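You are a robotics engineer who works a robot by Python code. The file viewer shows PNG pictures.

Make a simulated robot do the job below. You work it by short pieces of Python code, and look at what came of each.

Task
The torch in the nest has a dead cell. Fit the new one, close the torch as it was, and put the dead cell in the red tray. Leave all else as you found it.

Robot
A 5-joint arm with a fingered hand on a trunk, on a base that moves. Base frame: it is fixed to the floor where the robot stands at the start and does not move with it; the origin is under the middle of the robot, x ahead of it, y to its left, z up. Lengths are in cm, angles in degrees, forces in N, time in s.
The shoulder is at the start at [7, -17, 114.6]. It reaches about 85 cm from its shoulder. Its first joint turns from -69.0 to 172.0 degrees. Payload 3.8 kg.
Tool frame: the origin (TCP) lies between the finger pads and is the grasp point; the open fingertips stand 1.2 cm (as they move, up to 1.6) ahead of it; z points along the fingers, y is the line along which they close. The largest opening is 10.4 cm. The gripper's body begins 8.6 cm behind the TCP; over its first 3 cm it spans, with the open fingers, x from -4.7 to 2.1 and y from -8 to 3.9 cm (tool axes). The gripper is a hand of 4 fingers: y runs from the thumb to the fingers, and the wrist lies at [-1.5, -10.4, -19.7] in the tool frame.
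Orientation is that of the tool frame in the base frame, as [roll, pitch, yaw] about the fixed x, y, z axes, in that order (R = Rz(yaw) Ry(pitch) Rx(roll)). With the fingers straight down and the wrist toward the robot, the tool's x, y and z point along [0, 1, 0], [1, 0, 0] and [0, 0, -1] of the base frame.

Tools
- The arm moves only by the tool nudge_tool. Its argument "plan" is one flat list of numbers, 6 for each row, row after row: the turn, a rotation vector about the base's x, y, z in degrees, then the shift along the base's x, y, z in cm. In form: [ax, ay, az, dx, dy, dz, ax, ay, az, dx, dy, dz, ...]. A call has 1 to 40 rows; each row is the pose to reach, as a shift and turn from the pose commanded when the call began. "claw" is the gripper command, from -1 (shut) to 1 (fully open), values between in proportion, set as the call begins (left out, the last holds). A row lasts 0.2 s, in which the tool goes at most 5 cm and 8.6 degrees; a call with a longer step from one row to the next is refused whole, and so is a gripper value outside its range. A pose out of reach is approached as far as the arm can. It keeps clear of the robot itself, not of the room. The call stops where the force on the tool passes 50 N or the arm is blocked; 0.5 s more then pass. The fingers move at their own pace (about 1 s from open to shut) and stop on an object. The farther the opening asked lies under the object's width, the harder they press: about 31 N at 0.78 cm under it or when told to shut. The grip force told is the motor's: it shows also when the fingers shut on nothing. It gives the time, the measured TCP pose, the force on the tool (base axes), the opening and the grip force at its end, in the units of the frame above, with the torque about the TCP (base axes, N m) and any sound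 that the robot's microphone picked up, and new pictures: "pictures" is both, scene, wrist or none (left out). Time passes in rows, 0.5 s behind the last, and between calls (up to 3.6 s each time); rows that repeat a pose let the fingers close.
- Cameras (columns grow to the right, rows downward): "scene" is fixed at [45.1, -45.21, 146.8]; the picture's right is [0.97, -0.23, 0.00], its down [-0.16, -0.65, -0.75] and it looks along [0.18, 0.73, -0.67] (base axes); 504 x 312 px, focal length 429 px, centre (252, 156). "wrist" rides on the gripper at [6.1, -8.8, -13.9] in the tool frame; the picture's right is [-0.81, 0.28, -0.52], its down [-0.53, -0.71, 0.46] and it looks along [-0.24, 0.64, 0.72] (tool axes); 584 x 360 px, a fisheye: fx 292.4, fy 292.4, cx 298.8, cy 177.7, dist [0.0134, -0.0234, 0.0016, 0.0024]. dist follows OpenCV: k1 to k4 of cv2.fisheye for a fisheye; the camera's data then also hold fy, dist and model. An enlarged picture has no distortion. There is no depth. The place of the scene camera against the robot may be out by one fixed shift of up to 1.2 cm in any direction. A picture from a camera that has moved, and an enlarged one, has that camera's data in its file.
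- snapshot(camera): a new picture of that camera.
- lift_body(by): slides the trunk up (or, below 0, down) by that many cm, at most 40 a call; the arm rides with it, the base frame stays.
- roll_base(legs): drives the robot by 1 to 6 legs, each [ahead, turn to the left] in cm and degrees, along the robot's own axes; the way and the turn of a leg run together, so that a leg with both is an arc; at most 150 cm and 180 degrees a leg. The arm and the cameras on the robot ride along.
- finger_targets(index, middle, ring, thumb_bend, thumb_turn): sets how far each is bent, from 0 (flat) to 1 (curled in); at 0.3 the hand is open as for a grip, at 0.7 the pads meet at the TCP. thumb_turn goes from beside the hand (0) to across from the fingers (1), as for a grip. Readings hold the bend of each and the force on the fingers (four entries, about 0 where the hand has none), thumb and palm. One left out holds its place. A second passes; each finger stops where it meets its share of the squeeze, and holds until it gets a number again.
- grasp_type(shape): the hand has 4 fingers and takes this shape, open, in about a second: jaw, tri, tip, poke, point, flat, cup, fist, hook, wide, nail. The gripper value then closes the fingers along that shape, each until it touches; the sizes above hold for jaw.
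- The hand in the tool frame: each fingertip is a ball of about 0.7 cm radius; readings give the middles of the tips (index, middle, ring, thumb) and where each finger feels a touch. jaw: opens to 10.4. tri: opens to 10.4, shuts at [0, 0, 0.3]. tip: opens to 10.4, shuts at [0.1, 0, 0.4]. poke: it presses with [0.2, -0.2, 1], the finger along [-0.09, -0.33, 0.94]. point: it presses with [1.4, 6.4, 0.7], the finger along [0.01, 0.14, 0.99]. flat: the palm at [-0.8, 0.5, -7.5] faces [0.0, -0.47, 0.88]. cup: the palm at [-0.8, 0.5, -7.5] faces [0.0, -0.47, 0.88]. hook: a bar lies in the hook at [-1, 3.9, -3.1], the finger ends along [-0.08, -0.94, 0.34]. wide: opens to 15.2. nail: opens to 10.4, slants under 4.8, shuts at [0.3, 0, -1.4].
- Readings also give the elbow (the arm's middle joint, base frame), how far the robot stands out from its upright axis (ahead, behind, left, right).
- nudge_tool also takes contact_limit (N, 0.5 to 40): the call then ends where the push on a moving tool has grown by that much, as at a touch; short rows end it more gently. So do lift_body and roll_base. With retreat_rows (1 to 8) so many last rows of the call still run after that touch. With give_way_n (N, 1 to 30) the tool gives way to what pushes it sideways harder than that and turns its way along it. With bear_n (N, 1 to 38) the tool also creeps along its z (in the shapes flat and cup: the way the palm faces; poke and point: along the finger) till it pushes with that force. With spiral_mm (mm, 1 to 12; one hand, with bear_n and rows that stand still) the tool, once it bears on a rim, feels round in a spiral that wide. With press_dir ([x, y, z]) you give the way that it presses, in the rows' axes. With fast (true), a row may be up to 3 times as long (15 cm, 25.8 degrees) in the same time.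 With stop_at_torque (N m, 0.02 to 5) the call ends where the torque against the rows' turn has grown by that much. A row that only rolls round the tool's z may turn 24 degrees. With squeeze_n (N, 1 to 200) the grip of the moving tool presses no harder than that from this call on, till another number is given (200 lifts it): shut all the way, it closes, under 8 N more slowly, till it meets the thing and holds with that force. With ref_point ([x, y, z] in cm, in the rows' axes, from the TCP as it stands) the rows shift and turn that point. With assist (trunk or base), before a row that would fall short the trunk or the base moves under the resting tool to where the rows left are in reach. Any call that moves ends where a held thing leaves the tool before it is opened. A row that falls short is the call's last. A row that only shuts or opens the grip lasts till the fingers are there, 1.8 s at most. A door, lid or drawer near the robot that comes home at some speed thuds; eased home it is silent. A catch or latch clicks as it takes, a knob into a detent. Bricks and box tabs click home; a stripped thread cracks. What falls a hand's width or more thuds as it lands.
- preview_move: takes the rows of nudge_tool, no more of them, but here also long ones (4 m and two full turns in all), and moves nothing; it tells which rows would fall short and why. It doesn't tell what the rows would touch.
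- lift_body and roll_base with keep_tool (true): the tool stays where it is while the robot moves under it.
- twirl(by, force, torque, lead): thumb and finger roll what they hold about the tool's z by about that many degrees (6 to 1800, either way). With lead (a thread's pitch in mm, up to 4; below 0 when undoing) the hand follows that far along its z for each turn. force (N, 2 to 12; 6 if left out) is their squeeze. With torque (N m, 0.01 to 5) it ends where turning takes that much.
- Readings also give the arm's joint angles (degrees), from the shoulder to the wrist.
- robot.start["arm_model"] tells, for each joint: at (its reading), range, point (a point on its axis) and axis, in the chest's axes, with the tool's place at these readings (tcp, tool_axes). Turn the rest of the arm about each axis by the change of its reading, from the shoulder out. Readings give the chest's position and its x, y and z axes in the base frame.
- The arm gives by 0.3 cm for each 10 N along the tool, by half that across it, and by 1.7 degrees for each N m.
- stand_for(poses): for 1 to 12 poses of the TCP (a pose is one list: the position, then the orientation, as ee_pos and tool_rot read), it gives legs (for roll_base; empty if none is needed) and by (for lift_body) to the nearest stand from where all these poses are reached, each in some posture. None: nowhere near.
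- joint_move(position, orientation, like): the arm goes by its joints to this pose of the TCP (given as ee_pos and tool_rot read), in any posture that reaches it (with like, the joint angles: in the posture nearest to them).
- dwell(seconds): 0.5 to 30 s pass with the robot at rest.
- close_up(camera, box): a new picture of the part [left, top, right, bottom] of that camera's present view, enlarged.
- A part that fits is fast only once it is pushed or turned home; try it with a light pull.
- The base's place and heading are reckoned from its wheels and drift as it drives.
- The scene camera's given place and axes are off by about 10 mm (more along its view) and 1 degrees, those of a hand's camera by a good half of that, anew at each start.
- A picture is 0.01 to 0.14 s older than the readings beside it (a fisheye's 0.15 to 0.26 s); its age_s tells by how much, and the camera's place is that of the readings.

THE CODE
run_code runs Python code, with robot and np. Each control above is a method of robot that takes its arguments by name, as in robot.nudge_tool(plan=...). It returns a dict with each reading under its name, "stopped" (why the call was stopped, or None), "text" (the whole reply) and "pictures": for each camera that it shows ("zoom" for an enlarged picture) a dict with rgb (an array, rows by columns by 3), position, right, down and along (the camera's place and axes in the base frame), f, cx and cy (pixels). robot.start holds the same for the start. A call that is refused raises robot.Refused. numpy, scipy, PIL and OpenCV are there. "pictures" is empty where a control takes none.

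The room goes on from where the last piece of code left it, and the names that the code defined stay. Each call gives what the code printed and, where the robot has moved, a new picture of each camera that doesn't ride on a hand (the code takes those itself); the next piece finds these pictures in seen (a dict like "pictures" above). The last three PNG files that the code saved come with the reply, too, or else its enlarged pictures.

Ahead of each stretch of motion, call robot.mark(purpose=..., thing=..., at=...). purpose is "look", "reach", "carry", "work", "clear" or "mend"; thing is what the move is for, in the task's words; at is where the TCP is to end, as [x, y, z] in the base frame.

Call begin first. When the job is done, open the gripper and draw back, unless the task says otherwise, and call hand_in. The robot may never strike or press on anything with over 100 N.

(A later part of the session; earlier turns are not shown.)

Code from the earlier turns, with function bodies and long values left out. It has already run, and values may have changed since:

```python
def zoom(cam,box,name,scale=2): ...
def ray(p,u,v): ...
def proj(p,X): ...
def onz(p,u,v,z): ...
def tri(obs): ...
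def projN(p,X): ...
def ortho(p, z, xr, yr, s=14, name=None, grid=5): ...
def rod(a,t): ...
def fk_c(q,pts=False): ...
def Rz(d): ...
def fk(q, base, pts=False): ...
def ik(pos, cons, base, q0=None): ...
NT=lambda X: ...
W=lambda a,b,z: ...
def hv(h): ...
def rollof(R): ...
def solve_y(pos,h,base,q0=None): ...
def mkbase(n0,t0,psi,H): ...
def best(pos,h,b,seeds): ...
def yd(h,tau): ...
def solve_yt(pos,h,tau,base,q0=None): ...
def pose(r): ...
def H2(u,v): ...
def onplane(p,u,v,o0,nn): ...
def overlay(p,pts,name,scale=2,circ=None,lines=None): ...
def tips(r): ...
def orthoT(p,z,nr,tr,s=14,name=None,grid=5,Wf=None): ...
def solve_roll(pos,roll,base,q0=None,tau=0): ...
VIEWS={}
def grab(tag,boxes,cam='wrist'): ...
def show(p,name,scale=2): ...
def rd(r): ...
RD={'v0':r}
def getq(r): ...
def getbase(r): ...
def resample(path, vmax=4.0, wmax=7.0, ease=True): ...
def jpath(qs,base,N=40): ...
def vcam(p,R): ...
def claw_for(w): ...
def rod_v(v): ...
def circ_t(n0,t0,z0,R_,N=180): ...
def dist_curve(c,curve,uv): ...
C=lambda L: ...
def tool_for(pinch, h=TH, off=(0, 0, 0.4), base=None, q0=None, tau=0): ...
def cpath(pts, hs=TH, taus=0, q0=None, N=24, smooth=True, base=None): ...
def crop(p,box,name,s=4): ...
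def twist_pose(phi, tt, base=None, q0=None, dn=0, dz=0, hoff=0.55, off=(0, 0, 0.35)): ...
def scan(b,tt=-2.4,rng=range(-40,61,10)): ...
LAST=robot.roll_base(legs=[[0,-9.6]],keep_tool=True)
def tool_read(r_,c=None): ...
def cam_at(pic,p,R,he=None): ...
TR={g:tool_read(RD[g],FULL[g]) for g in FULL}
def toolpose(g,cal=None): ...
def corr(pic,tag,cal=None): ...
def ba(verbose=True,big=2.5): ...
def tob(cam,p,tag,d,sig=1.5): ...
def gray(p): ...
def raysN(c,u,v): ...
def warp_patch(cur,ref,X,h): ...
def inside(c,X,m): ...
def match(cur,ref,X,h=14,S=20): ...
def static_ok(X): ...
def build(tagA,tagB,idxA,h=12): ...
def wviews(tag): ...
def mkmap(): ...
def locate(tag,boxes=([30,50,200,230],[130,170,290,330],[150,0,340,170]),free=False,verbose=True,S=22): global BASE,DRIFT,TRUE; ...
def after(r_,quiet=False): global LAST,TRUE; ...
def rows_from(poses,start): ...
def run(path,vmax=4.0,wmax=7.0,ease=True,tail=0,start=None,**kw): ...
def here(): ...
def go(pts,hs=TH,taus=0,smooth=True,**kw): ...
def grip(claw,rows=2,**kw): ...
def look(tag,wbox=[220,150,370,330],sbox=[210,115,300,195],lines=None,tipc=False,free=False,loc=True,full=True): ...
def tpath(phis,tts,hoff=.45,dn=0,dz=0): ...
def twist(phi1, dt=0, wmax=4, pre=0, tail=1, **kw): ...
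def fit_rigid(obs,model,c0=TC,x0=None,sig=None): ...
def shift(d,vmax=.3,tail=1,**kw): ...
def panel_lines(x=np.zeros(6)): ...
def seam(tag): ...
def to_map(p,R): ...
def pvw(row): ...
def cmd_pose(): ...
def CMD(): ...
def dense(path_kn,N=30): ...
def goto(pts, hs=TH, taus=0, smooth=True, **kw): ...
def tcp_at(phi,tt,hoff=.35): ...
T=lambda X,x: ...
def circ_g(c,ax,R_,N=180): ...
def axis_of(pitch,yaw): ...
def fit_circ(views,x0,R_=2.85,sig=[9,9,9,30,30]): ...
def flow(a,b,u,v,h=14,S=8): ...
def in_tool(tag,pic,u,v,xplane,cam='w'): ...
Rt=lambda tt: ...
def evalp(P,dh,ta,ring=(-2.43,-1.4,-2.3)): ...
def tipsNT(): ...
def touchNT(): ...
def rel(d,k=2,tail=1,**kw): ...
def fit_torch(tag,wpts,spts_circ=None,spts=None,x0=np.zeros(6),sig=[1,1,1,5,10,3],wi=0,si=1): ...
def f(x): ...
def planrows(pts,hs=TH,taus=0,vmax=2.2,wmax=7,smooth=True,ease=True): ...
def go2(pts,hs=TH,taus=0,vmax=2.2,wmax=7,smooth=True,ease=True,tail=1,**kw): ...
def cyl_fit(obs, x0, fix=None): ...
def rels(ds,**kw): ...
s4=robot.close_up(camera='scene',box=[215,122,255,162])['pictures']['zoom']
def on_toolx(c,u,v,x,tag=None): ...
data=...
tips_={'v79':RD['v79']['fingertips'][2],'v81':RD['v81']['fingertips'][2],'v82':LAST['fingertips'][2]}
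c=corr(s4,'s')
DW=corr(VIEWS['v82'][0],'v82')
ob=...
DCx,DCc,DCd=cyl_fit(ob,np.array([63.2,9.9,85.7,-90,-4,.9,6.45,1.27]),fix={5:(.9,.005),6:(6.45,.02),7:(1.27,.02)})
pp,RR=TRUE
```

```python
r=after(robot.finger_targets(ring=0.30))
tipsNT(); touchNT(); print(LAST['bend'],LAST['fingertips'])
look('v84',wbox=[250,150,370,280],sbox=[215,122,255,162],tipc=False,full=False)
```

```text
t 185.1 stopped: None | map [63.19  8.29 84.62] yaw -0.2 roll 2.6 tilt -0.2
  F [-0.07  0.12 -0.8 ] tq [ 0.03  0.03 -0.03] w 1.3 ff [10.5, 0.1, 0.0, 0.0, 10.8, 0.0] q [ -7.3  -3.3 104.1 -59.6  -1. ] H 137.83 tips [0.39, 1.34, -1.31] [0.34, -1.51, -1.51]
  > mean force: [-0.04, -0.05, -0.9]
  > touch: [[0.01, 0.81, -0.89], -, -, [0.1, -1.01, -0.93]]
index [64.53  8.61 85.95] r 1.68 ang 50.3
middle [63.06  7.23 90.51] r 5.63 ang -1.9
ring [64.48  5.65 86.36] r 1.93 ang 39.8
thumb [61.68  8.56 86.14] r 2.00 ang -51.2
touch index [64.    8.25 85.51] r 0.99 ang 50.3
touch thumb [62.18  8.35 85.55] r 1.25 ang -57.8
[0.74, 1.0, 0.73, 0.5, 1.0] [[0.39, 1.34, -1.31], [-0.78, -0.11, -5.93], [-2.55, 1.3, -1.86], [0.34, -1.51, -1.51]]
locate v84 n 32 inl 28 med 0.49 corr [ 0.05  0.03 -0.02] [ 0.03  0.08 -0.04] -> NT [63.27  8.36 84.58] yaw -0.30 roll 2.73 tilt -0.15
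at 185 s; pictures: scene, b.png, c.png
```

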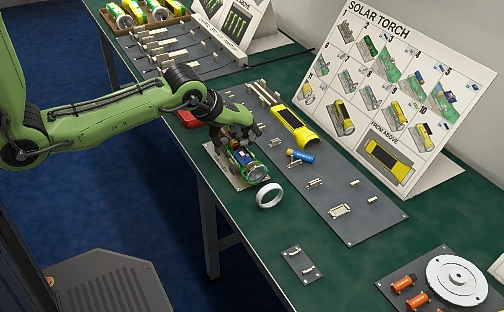

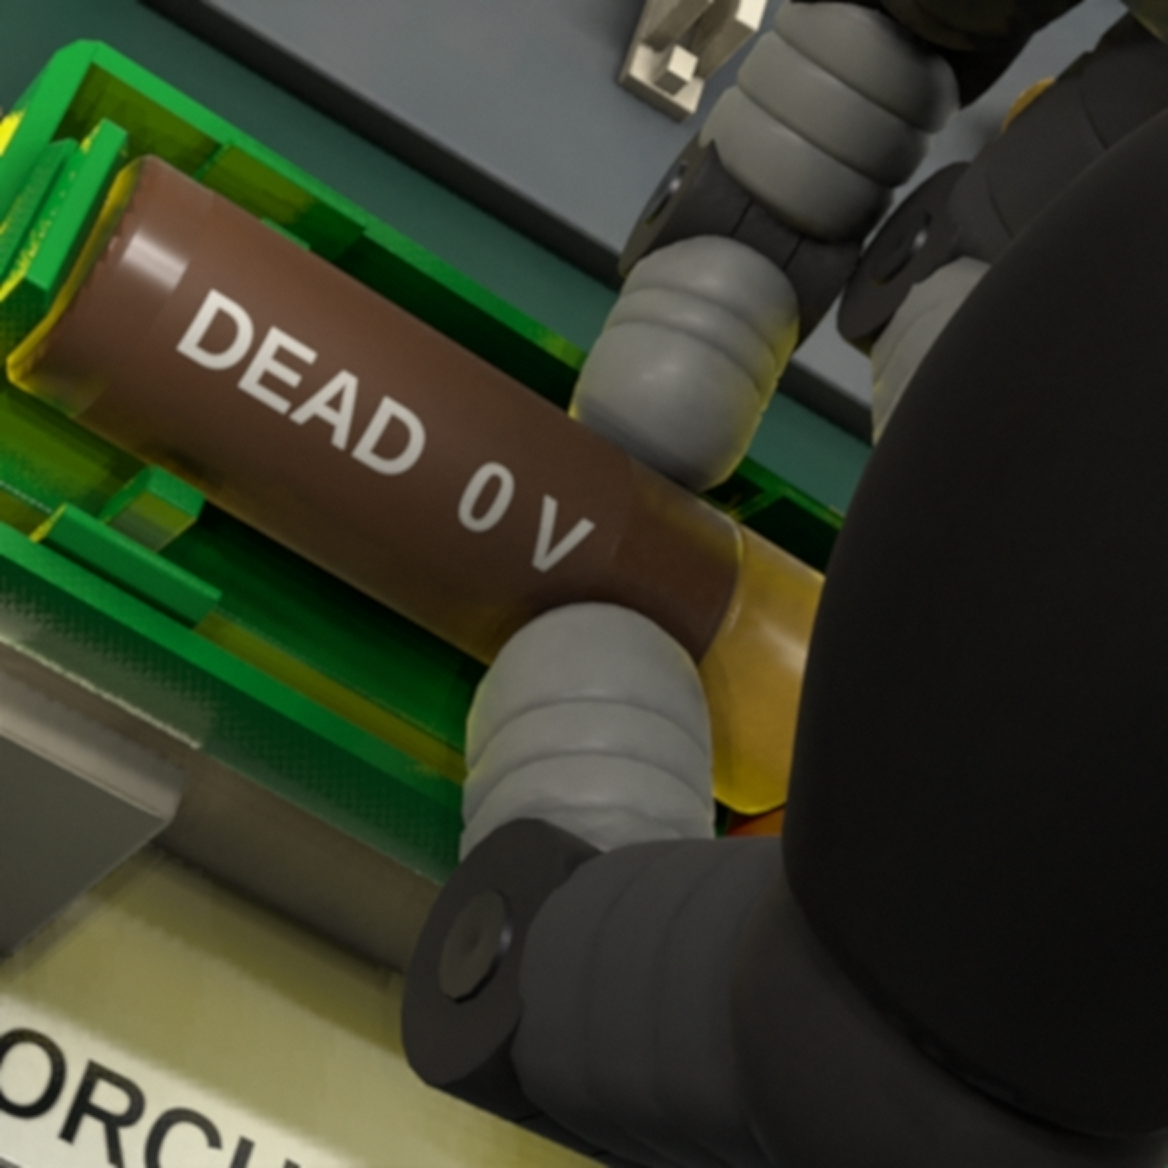

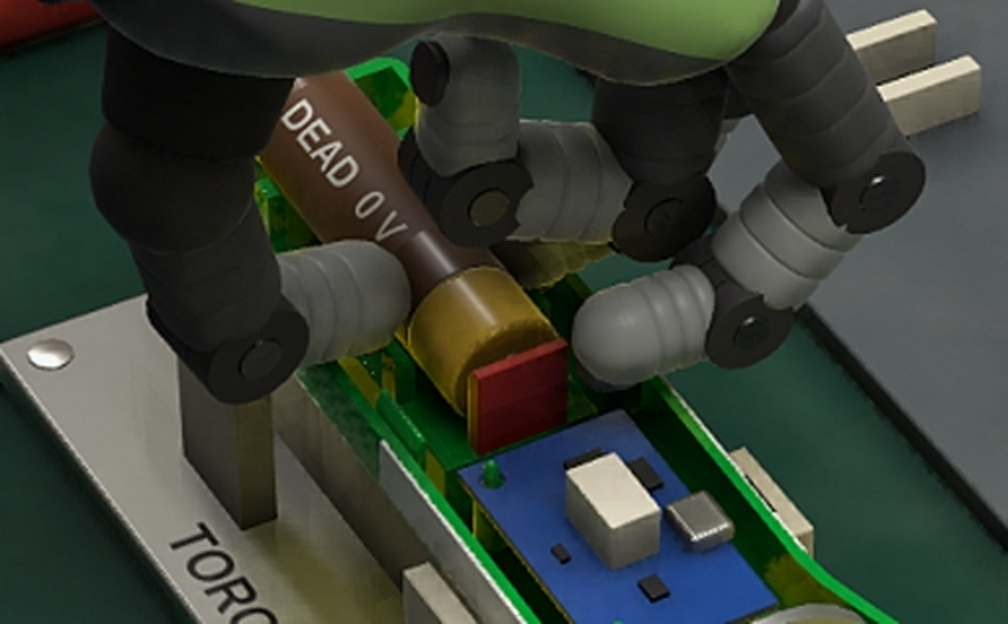

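```python
r=after(robot.finger_targets(ring=0.66))
tipsNT(); touchNT(); print(LAST['bend'],LAST['fingertips'])
look('v85',wbox=[250,150,370,280],sbox=[215,122,255,162],tipc=False,full=False)
```

```text
t 186.0 stopped: None | map [63.2   8.28 84.62] yaw -0.2 roll 2.6 tilt -0.2
  F [ 0.59 -0.48 -1.2 ] tq [ 0.03 -0.03 -0.01] w 1.3 ff [10.5, 0.0, 0.1, 0.0, 10.8, 0.0] q [ -7.3  -3.3 104.1 -59.6  -1. ] H 137.83 tips [0.39, 1.34, -1.31] [0.34, -1.51, -1.51]
  > mean force: [0.19, 0.18, -0.86]
  > touch: [[-0.05, 0.79, -0.82], -, -, [0.09, -1.04, -0.89]]
index [64.54  8.61 85.95] r 1.68 ang 50.4
middle [63.06  7.23 90.51] r 5.63 ang -1.8
ring [63.99  5.46 86.11] r 1.44 ang 31.4
thumb [61.68  8.56 86.14] r 2.00 ang -51.1
touch index [63.99  8.19 85.44] r 0.93 ang 53.2
touch thumb [62.16  8.34 85.51] r 1.25 ang -59.9
[0.74, 1.0, 0.74, 0.5, 1.0] [[0.39, 1.34, -1.31], [-0.78, -0.11, -5.93], [-2.75, 0.81, -1.62], [0.34, -1.51, -1.51]]
locate v85 n 32 inl 28 med 0.48 corr [ 0.04  0.03 -0.02] [ 0.03  0.08 -0.04] -> NT [63.27  8.36 84.58] yaw -0.30 roll 2.73 tilt -0.15
at 186 s; pictures: scene, b.png, c.png
```

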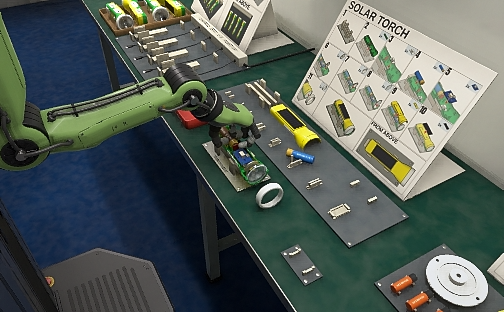

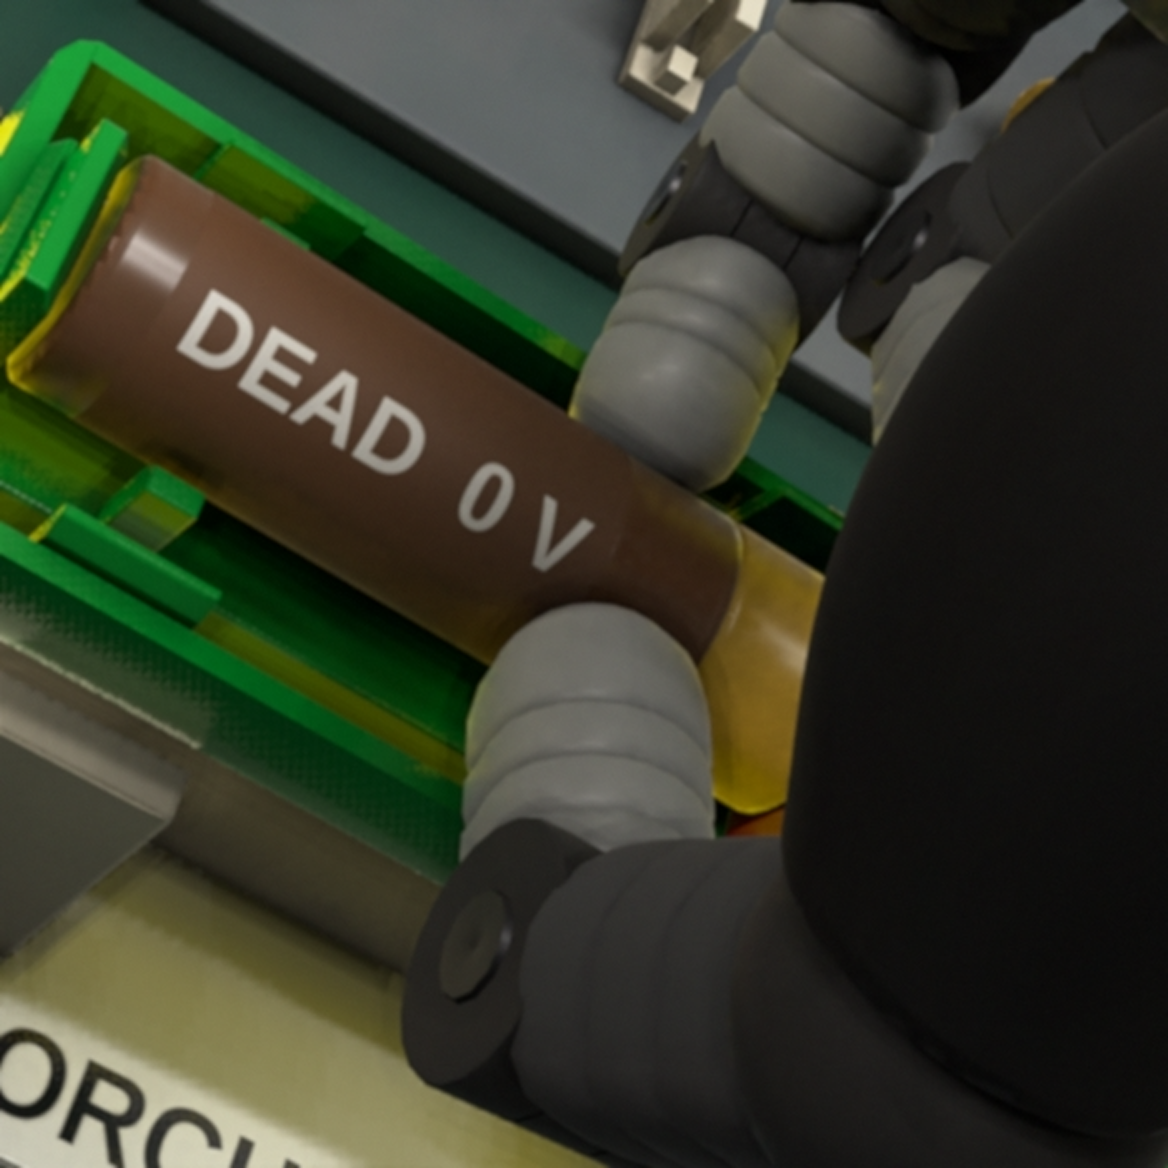

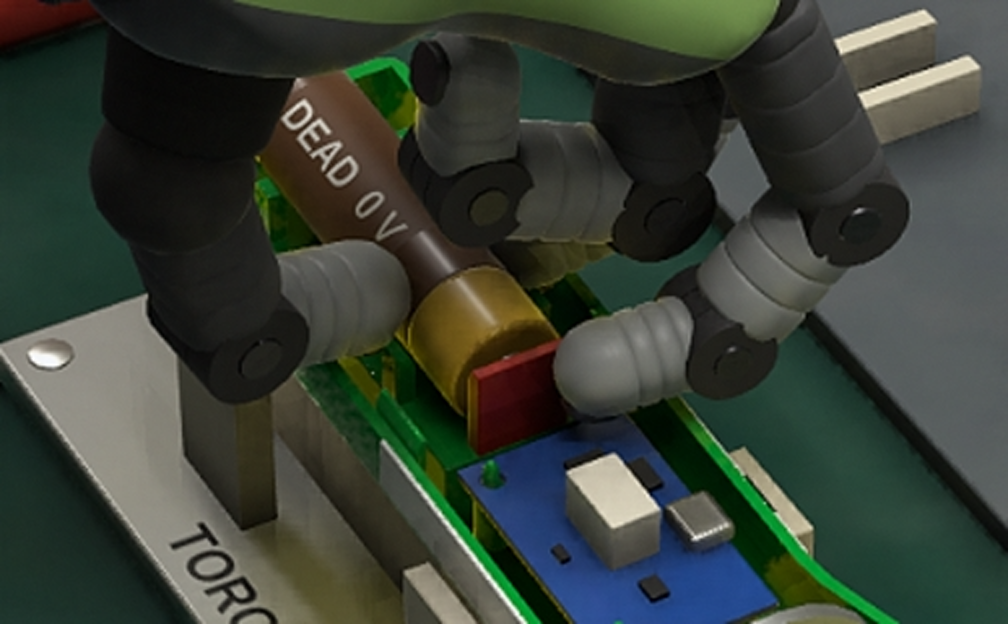

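```python
for i in range(3):
    r=after(robot.finger_targets(ring=0.62)); touchNT(); print(LAST['bend'],LAST['fingertips'][2])
    if 'pop' in r['text'] or 'sound' in r['text'] or r['finger forces'][2]>2 or r['grip_width']<.9: break
look('v86',wbox=[250,150,370,280],sbox=[208,122,268,190],tipc=False,full=False)
```

```text
t 186.9 stopped: None | map [63.2   8.28 84.62] yaw -0.2 roll 2.6 tilt -0.2
  F [-0.39 -0.62 -0.7 ] tq [0.01 0.03 0.  ] w 1.3 ff [10.6, 0.0, 0.6, 0.0, 11.0, 0.0] q [ -7.3  -3.3 104.1 -59.6  -1. ] H 137.83 tips [0.39, 1.34, -1.31] [0.34, -1.51, -1.51]
  > mean force: [-0.19, 0.1, -1.1]
  > touch: [[-0.04, 0.76, -0.87], -, [-2.07, 0.48, -1.2], [0.07, -0.99, -0.93]]
touch index [63.96  8.2  85.49] r 0.94 ang 49.6
touch ring [63.67  6.16 85.72] r 0.95 ang 26.8
touch thumb [62.21  8.32 85.55] r 1.23 ang -57.2
[0.74, 1.0, 0.73, 0.5, 1.0] [-2.75, 0.68, -1.22]
t 188.1 stopped: None | map [63.33  8.2  84.69] yaw -0.3 roll 2.6 tilt -0.3
  F [0.44 0.08 0.1 ] tq [-0.12 -0.01  0.02] w 1.3 ff [10.4, 0.1, 3.4, 0.1, 12.2, 0.0] q [ -7.3  -3.2 104.2 -59.7  -1. ] H 137.84 tips [0.39, 1.34, -1.31] [0.22, -1.47, -1.45]
  > mean force: [0.31, -0.41, -0.4]
  > touch: [[0.0, 0.8, -0.73], -, [-3.0, 1.18, -0.01], [0.07, -0.96, -0.91]]
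touch index [64.12  8.16 85.43] r 1.04 ang 58.2
touch ring [64.49  5.19 84.58] r 1.29 ang 103.7
touch thumb [62.36  8.23 85.6 ] r 1.14 ang -50.6
[0.73, 1.0, 0.68, 0.5, 1.0] [-2.81, 1.61, -0.69]
locate v86 n 33 inl 29 med 0.50 corr [-0.05  0.08 -0.1 ] [ 0.03  0.11 -0.03] -> NT [63.26  8.28 84.63] yaw -0.31 roll 2.64 tilt -0.17
at 188 s; pictures: scene, b.png, c.png
```

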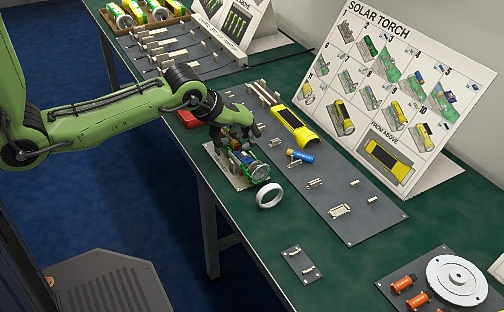

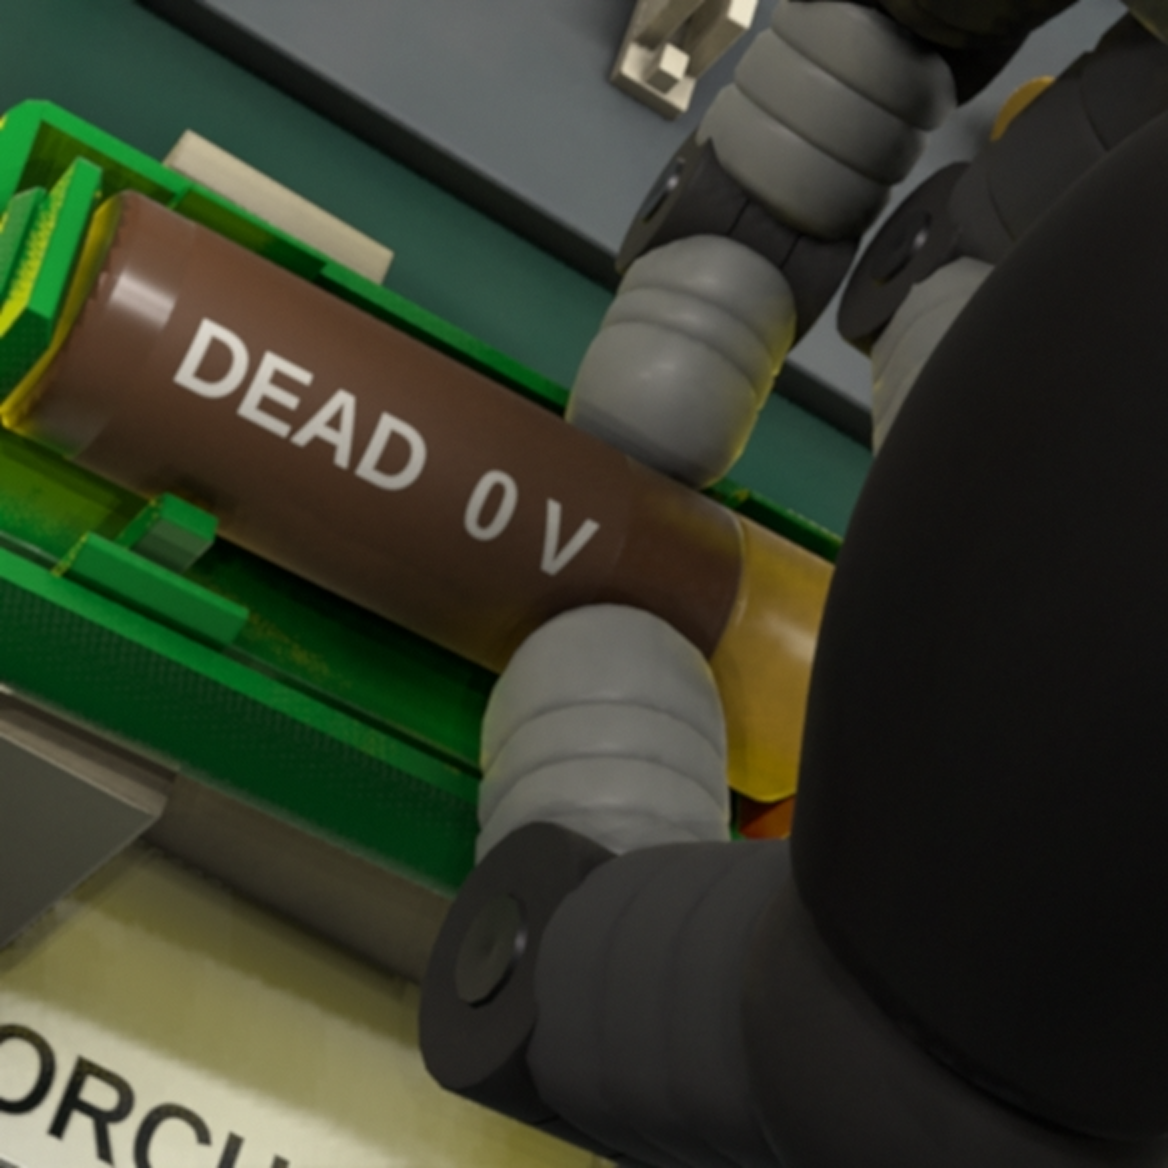

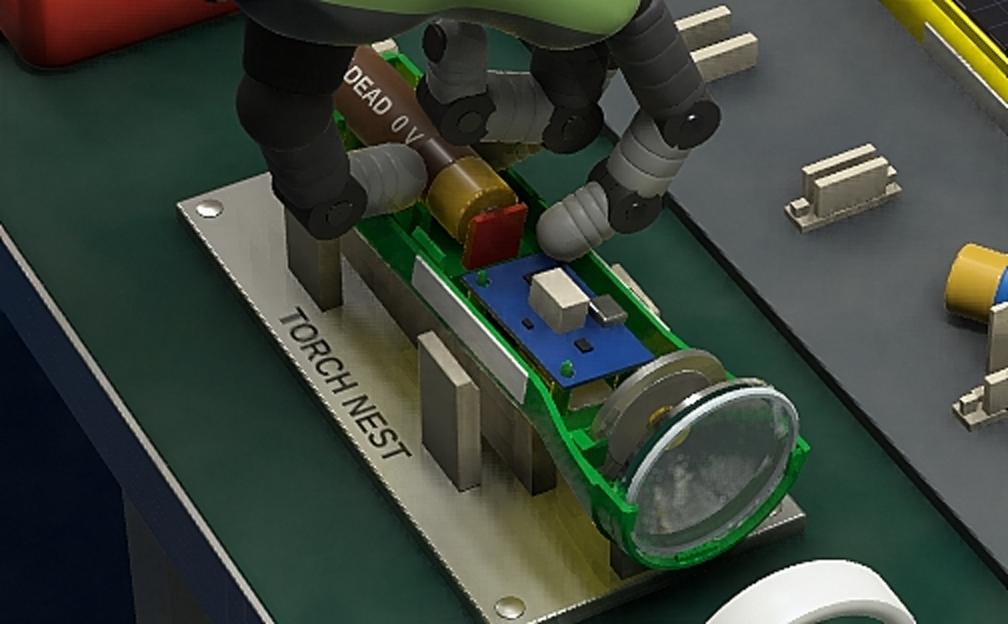

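```python
r=after(robot.finger_targets(ring=0.68)); touchNT(); print(LAST['bend'],LAST['fingertips'][2])
look('v87',wbox=[250,150,370,280],sbox=[208,122,268,190],tipc=False,full=False)
```

```text
t 188.9 stopped: None | map [63.38  8.18 84.78] yaw -0.1 roll 2.4 tilt -0.6
  F [1.37 0.44 2.7 ] tq [-0.25 -0.08  0.14] w 1.3 ff [6.6, 0.1, 7.5, 0.0, 8.4, 0.0] q [ -7.2  -3.2 104.3 -59.6  -1.2] H 137.84 tips [0.42, 1.25, -1.11] [0.19, -1.44, -1.52]
  > mean force: [0.79, 0.09, 2.13]
  > touch: [[0.12, 0.97, -0.85], -, [-3.01, 0.95, 0.09], [0.18, -0.87, -0.86]]
touch index [64.34  8.26 85.64] r 1.34 ang 55.3
touch ring [64.33  5.17 84.57] r 1.13 ang 105.9
touch thumb [62.5   8.32 85.64] r 1.06 ang -44.3
[0.73, 1.0, 0.7, 0.5, 1.0] [-2.74, 1.25, -0.52]
locate v87 n 33 inl 29 med 0.46 corr [-0.01  0.03 -0.01] [0.01 0.23 0.01] -> NT [63.36  8.19 84.76] yaw -0.09 roll 2.48 tilt -0.34
at 190 s; pictures: scene, b.png, c.png
```

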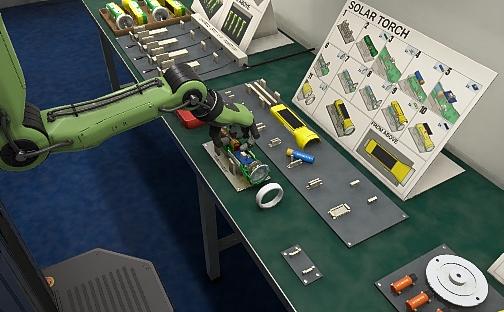

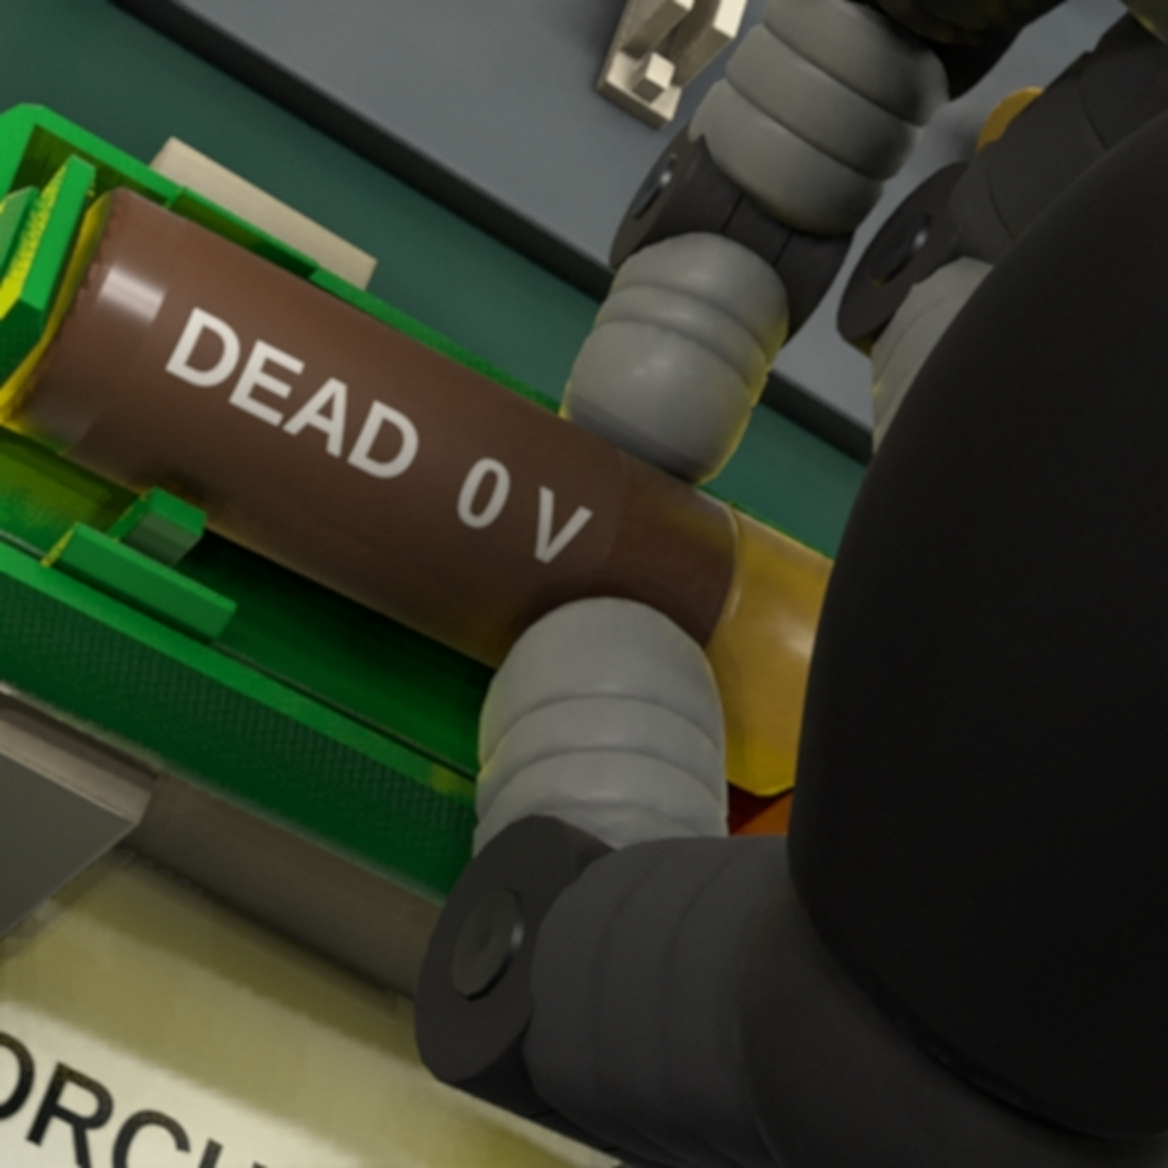

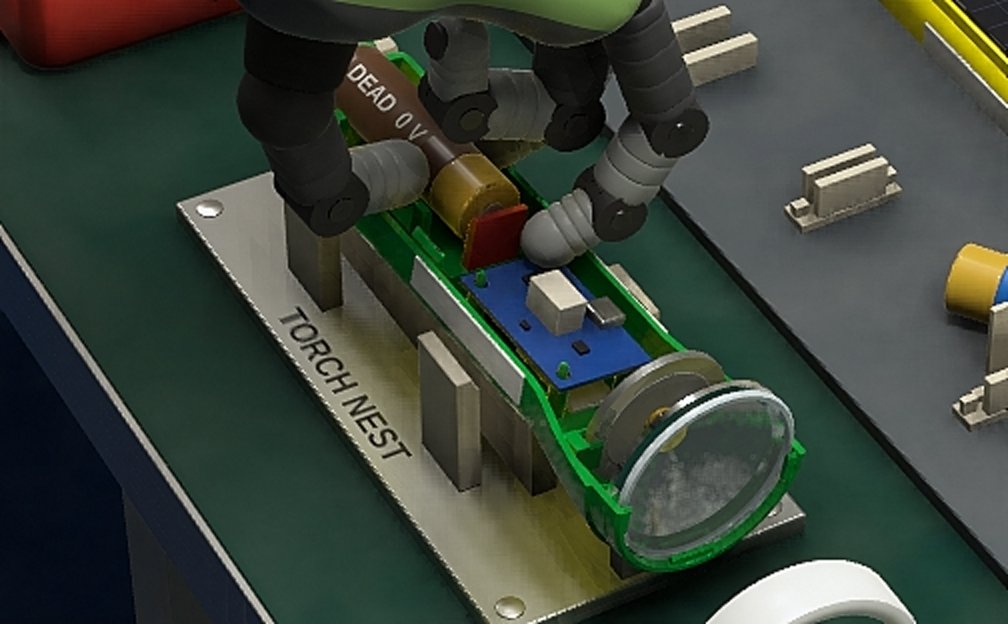

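```python
r=after(robot.finger_targets(ring=0.68)); touchNT(); print(LAST['bend'],LAST['fingertips'][2])
look('v88',wbox=[250,150,370,280],sbox=[208,122,268,190],tipc=False,full=False)
```

```text
t 191.9 stopped: None | map [63.22  8.05 84.72] yaw -0.3 roll 2.4 tilt -0.2
  F [-0.03  0.63  1.8 ] tq [-0.14 -0.04 -0.08] w 1.31 ff [7.5, 0.0, 5.4, 0.0, 7.2, 0.1] q [ -7.3  -3.  104.3 -59.8  -0.9] H 137.84 tips [0.41, 1.46, -1.17] [0.19, -1.44, -1.52]
  > mean force: [-0.1, 0.26, 2.1]
  > touch: [[0.14, 0.91, -0.84], -, [-2.83, 0.65, 0.07], [0.02, -0.72, -0.93]]
touch index [64.13  8.15 85.57] r 1.12 ang 52.3
touch ring [63.86  5.22 84.53] r 0.71 ang 119.4
touch thumb [62.5   8.03 85.65] r 1.07 ang -44.1
[0.73, 1.0, 0.71, 0.5, 1.0] [-2.8, 0.82, -0.63]
locate v88 n 33 inl 30 med 0.44 corr [-0.01  0.06 -0.03] [ 0.01  0.07 -0.06] -> NT [63.24  8.12 84.67] yaw -0.33 roll 2.47 tilt -0.16
at 192 s; pictures: scene, b.png, c.png
```

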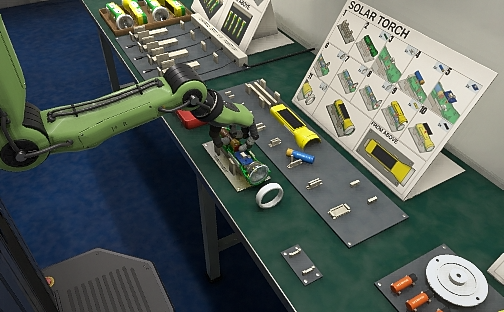

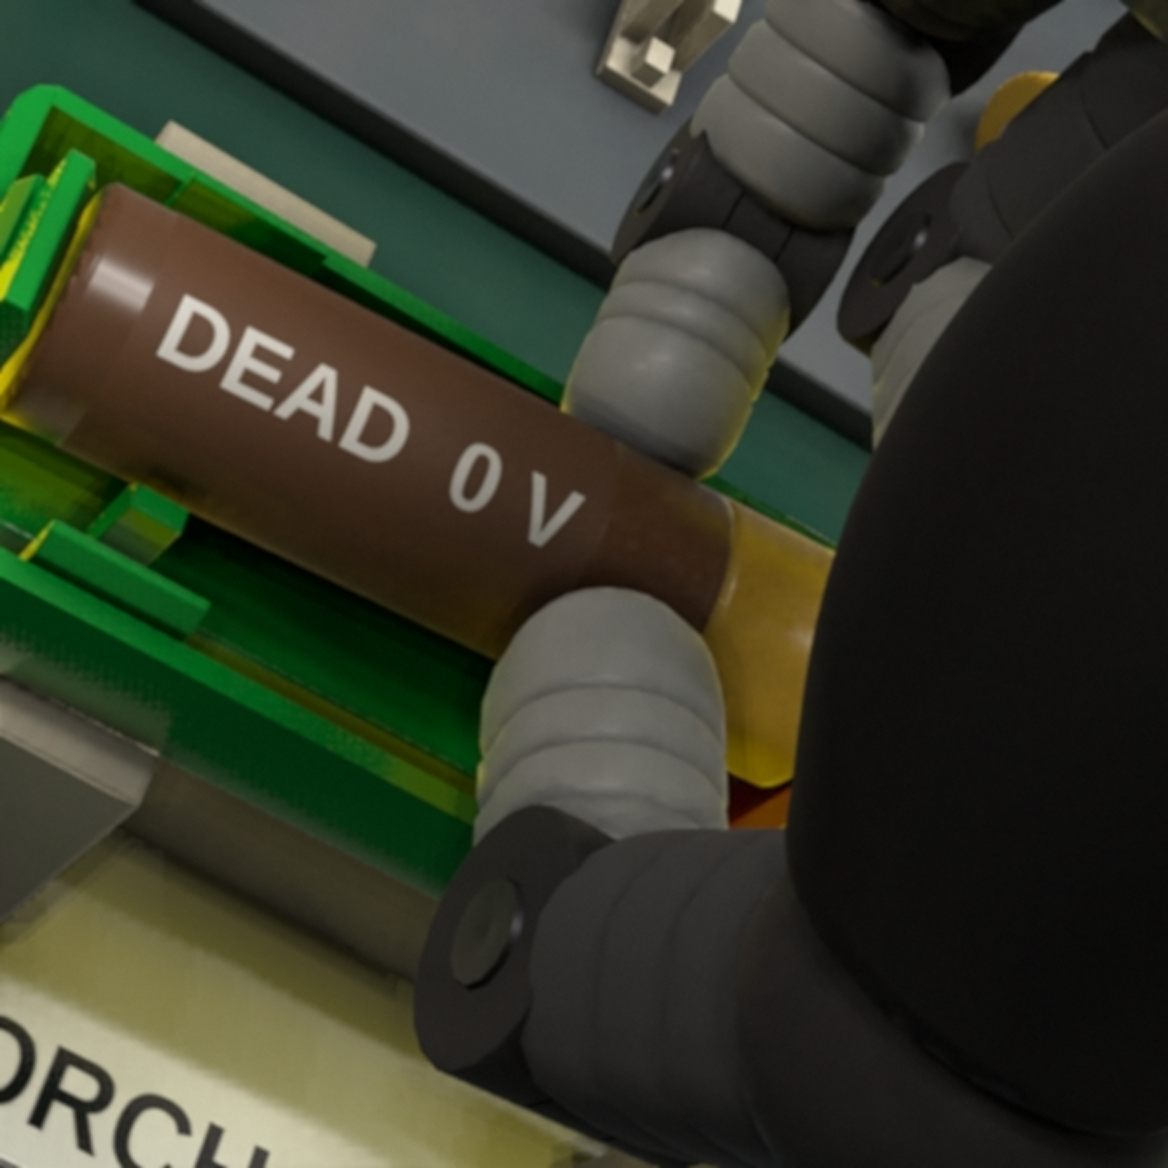

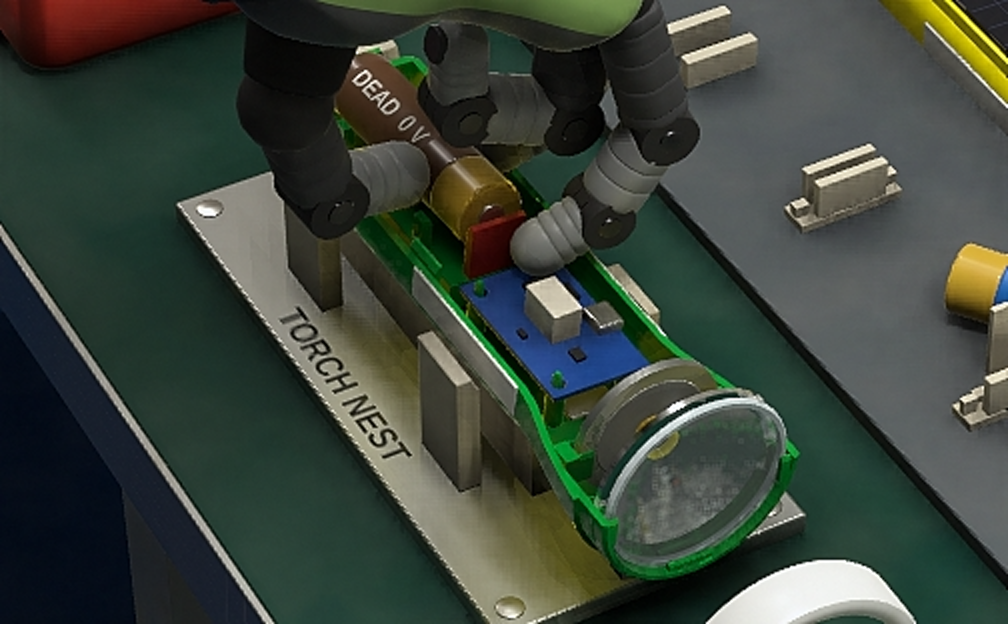

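```python
r=rel(np.array([0,0,.4]),k=3,tail=2); touchNT(); print(LAST['bend'],LAST['fingertips'][2])
look('v89',wbox=[250,150,370,280],sbox=[208,122,268,190],tipc=False,full=False)
```

```text
t 193.7 stopped: None | map [63.35  8.25 84.98] yaw -0.1 roll 2.6 tilt -0.3
  F [1.4  0.53 1.3 ] tq [-0.08 -0.05  0.11] w 1.33 ff [6.5, 0.0, 4.7, 0.0, 6.4, 0.0] q [ -7.2  -3.3 104.8 -60.3  -1.1] H 137.84 tips [0.27, 1.57, -1.14] [0.13, -1.35, -1.55]
  > mean force: [0.4, 0.25, 0.2]
  > touch: [[0.1, 1.03, -0.88], -, [-3.02, 1.09, 0.36], [-0.03, -0.8, -0.89]]
touch index [64.38  8.31 85.87] r 1.51 ang 48.8
touch ring [64.43  5.25 84.49] r 1.26 ang 108.0
touch thumb [62.54  8.18 85.87] r 1.21 ang -35.1
[0.73, 1.0, 0.68, 0.5, 1.0] [-2.77, 1.38, -0.41]
locate v89 n 32 inl 29 med 0.41 corr [-0.05  0.1  -0.03] [ 0.04  0.09 -0.11] -> NT [63.31  8.35 84.98] yaw -0.24 roll 2.65 tilt -0.25
at 194 s; pictures: scene, b.png, c.png
```

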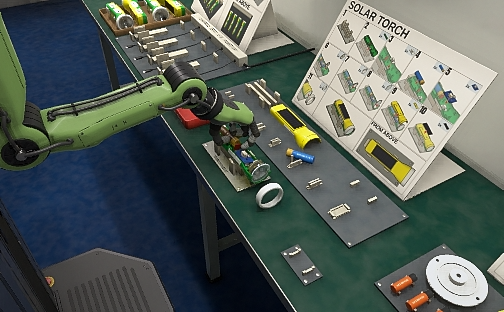

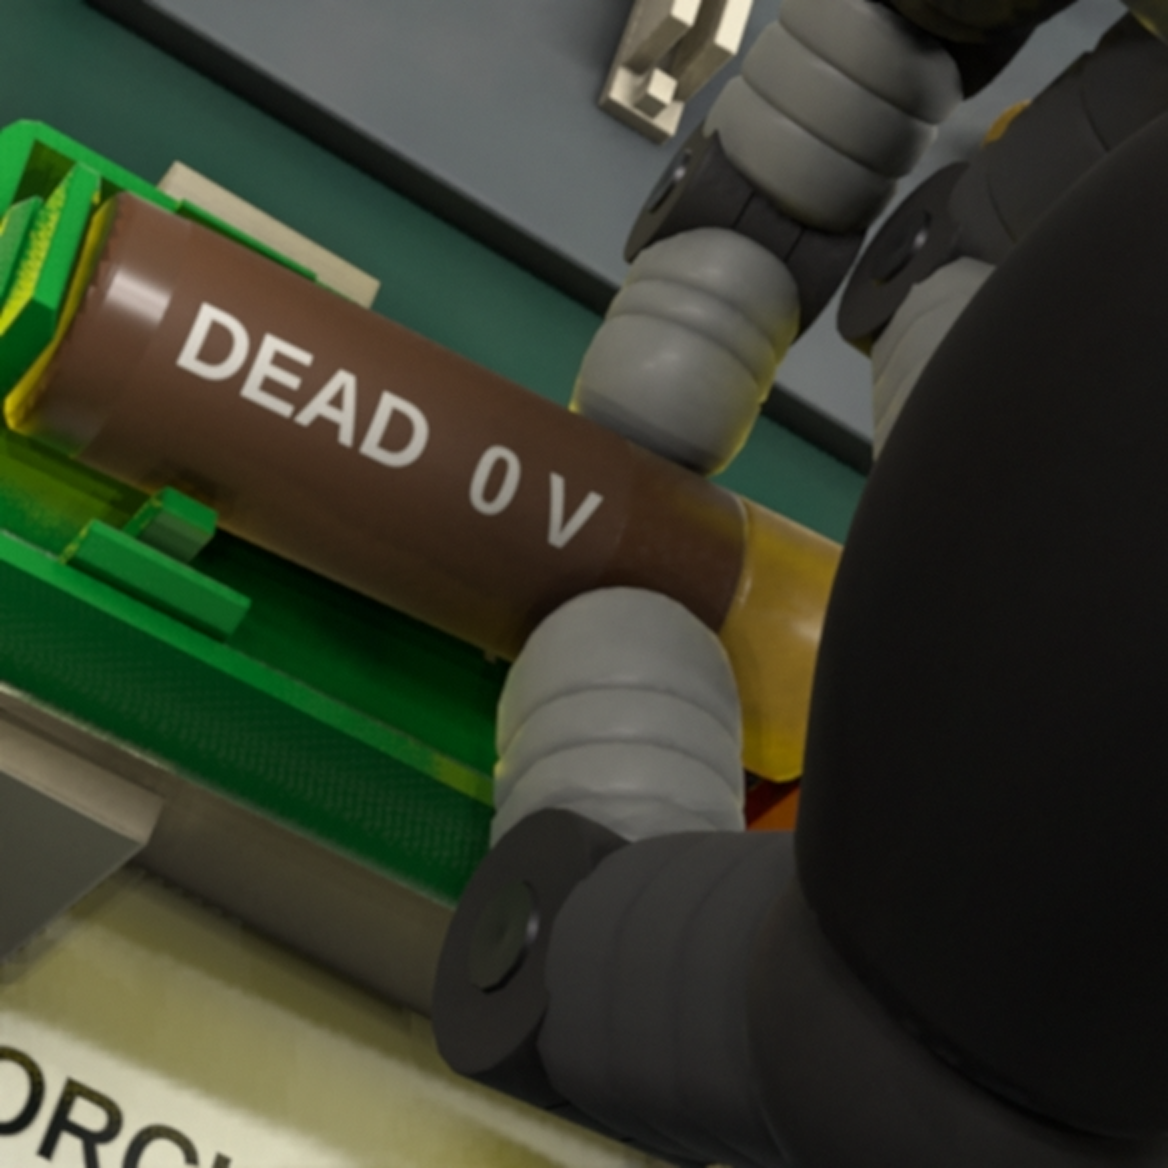

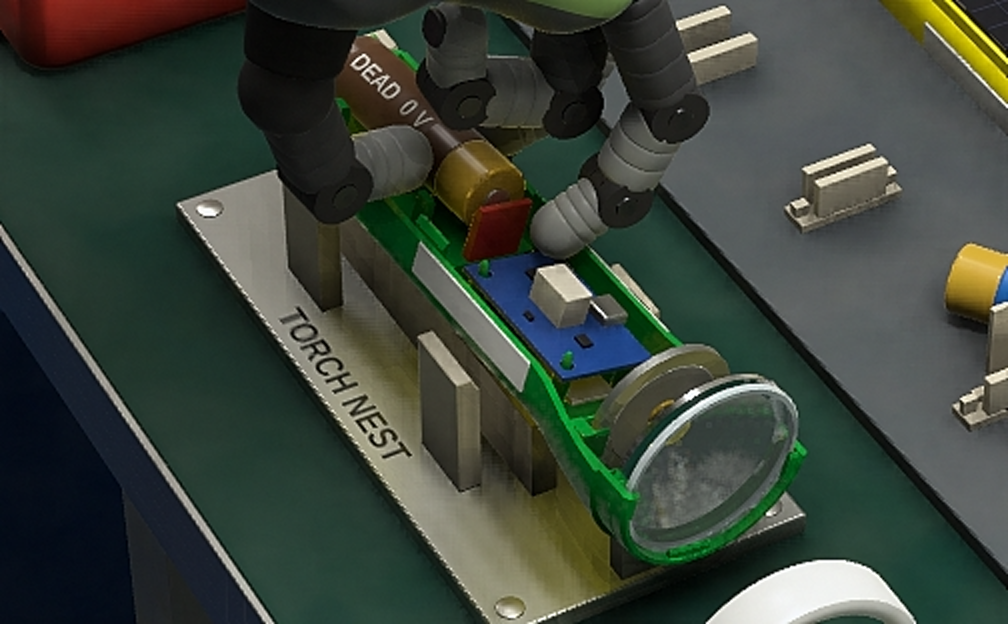

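```python
r=rel(np.array([0,0,-.1]),k=1,tail=0,squeeze_n=24)
r=after(robot.finger_targets(ring=0.72)); touchNT(); print(LAST['bend'],LAST['fingertips'][2])
look('v90',wbox=[250,150,370,280],sbox=[208,122,268,190],tipc=False,full=False)
```

```text
t 194.5 stopped: None | map [63.24  8.15 84.85] yaw -0.2 roll 2.6 tilt -0.3
  F [-0.1   0.76  1.9 ] tq [-0.14 -0.06  0.04] w 1.33 ff [6.5, 0.0, 4.7, 0.0, 7.1, 0.0] q [ -7.3  -3.2 104.6 -60.1  -1. ] H 137.84 tips [0.27, 1.57, -1.14] [0.21, -1.29, -1.52]
  > touch: [[0.1, 1.02, -0.86], -, [-3.02, 0.62, 0.19], [-0.09, -0.78, -0.9]]
t 195.4 stopped: None | map [63.33  8.14 84.94] yaw -0.1 roll 2.4 tilt -0.4
  F [ 1.57 -0.34  3.3 ] tq [-0.2   0.03  0.11] w 1.34 ff [5.2, 0.0, 6.5, 0.0, 10.6, 0.0] q [ -7.2  -3.1 104.7 -60.2  -1.2] H 137.84 tips [0.27, 1.57, -1.14] [0.39, -1.4, -1.59]
  > mean force: [1.19, 0.75, 2.71]
  > touch: [[0.13, 1.02, -1.04], -, [-3.07, 0.32, 0.48], [-0.01, -1.31, -0.93]]
touch index [64.35  8.22 85.99] r 1.57 ang 44.8
touch ring [63.65  5.09 84.34] r 0.68 ang 142.8
touch thumb [62.02  8.09 85.86] r 1.57 ang -51.3
[0.73, 1.0, 0.71, 0.5, 1.0] [-2.79, 0.6, -0.19]
locate v90 n 32 inl 28 med 0.59 corr [ 0.03  0.02 -0.  ] [ 0.02  0.14 -0.05] -> NT [63.39  8.14 84.97] yaw -0.11 roll 2.40 tilt -0.29
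at 196 s; pictures: scene, b.png, c.png
```

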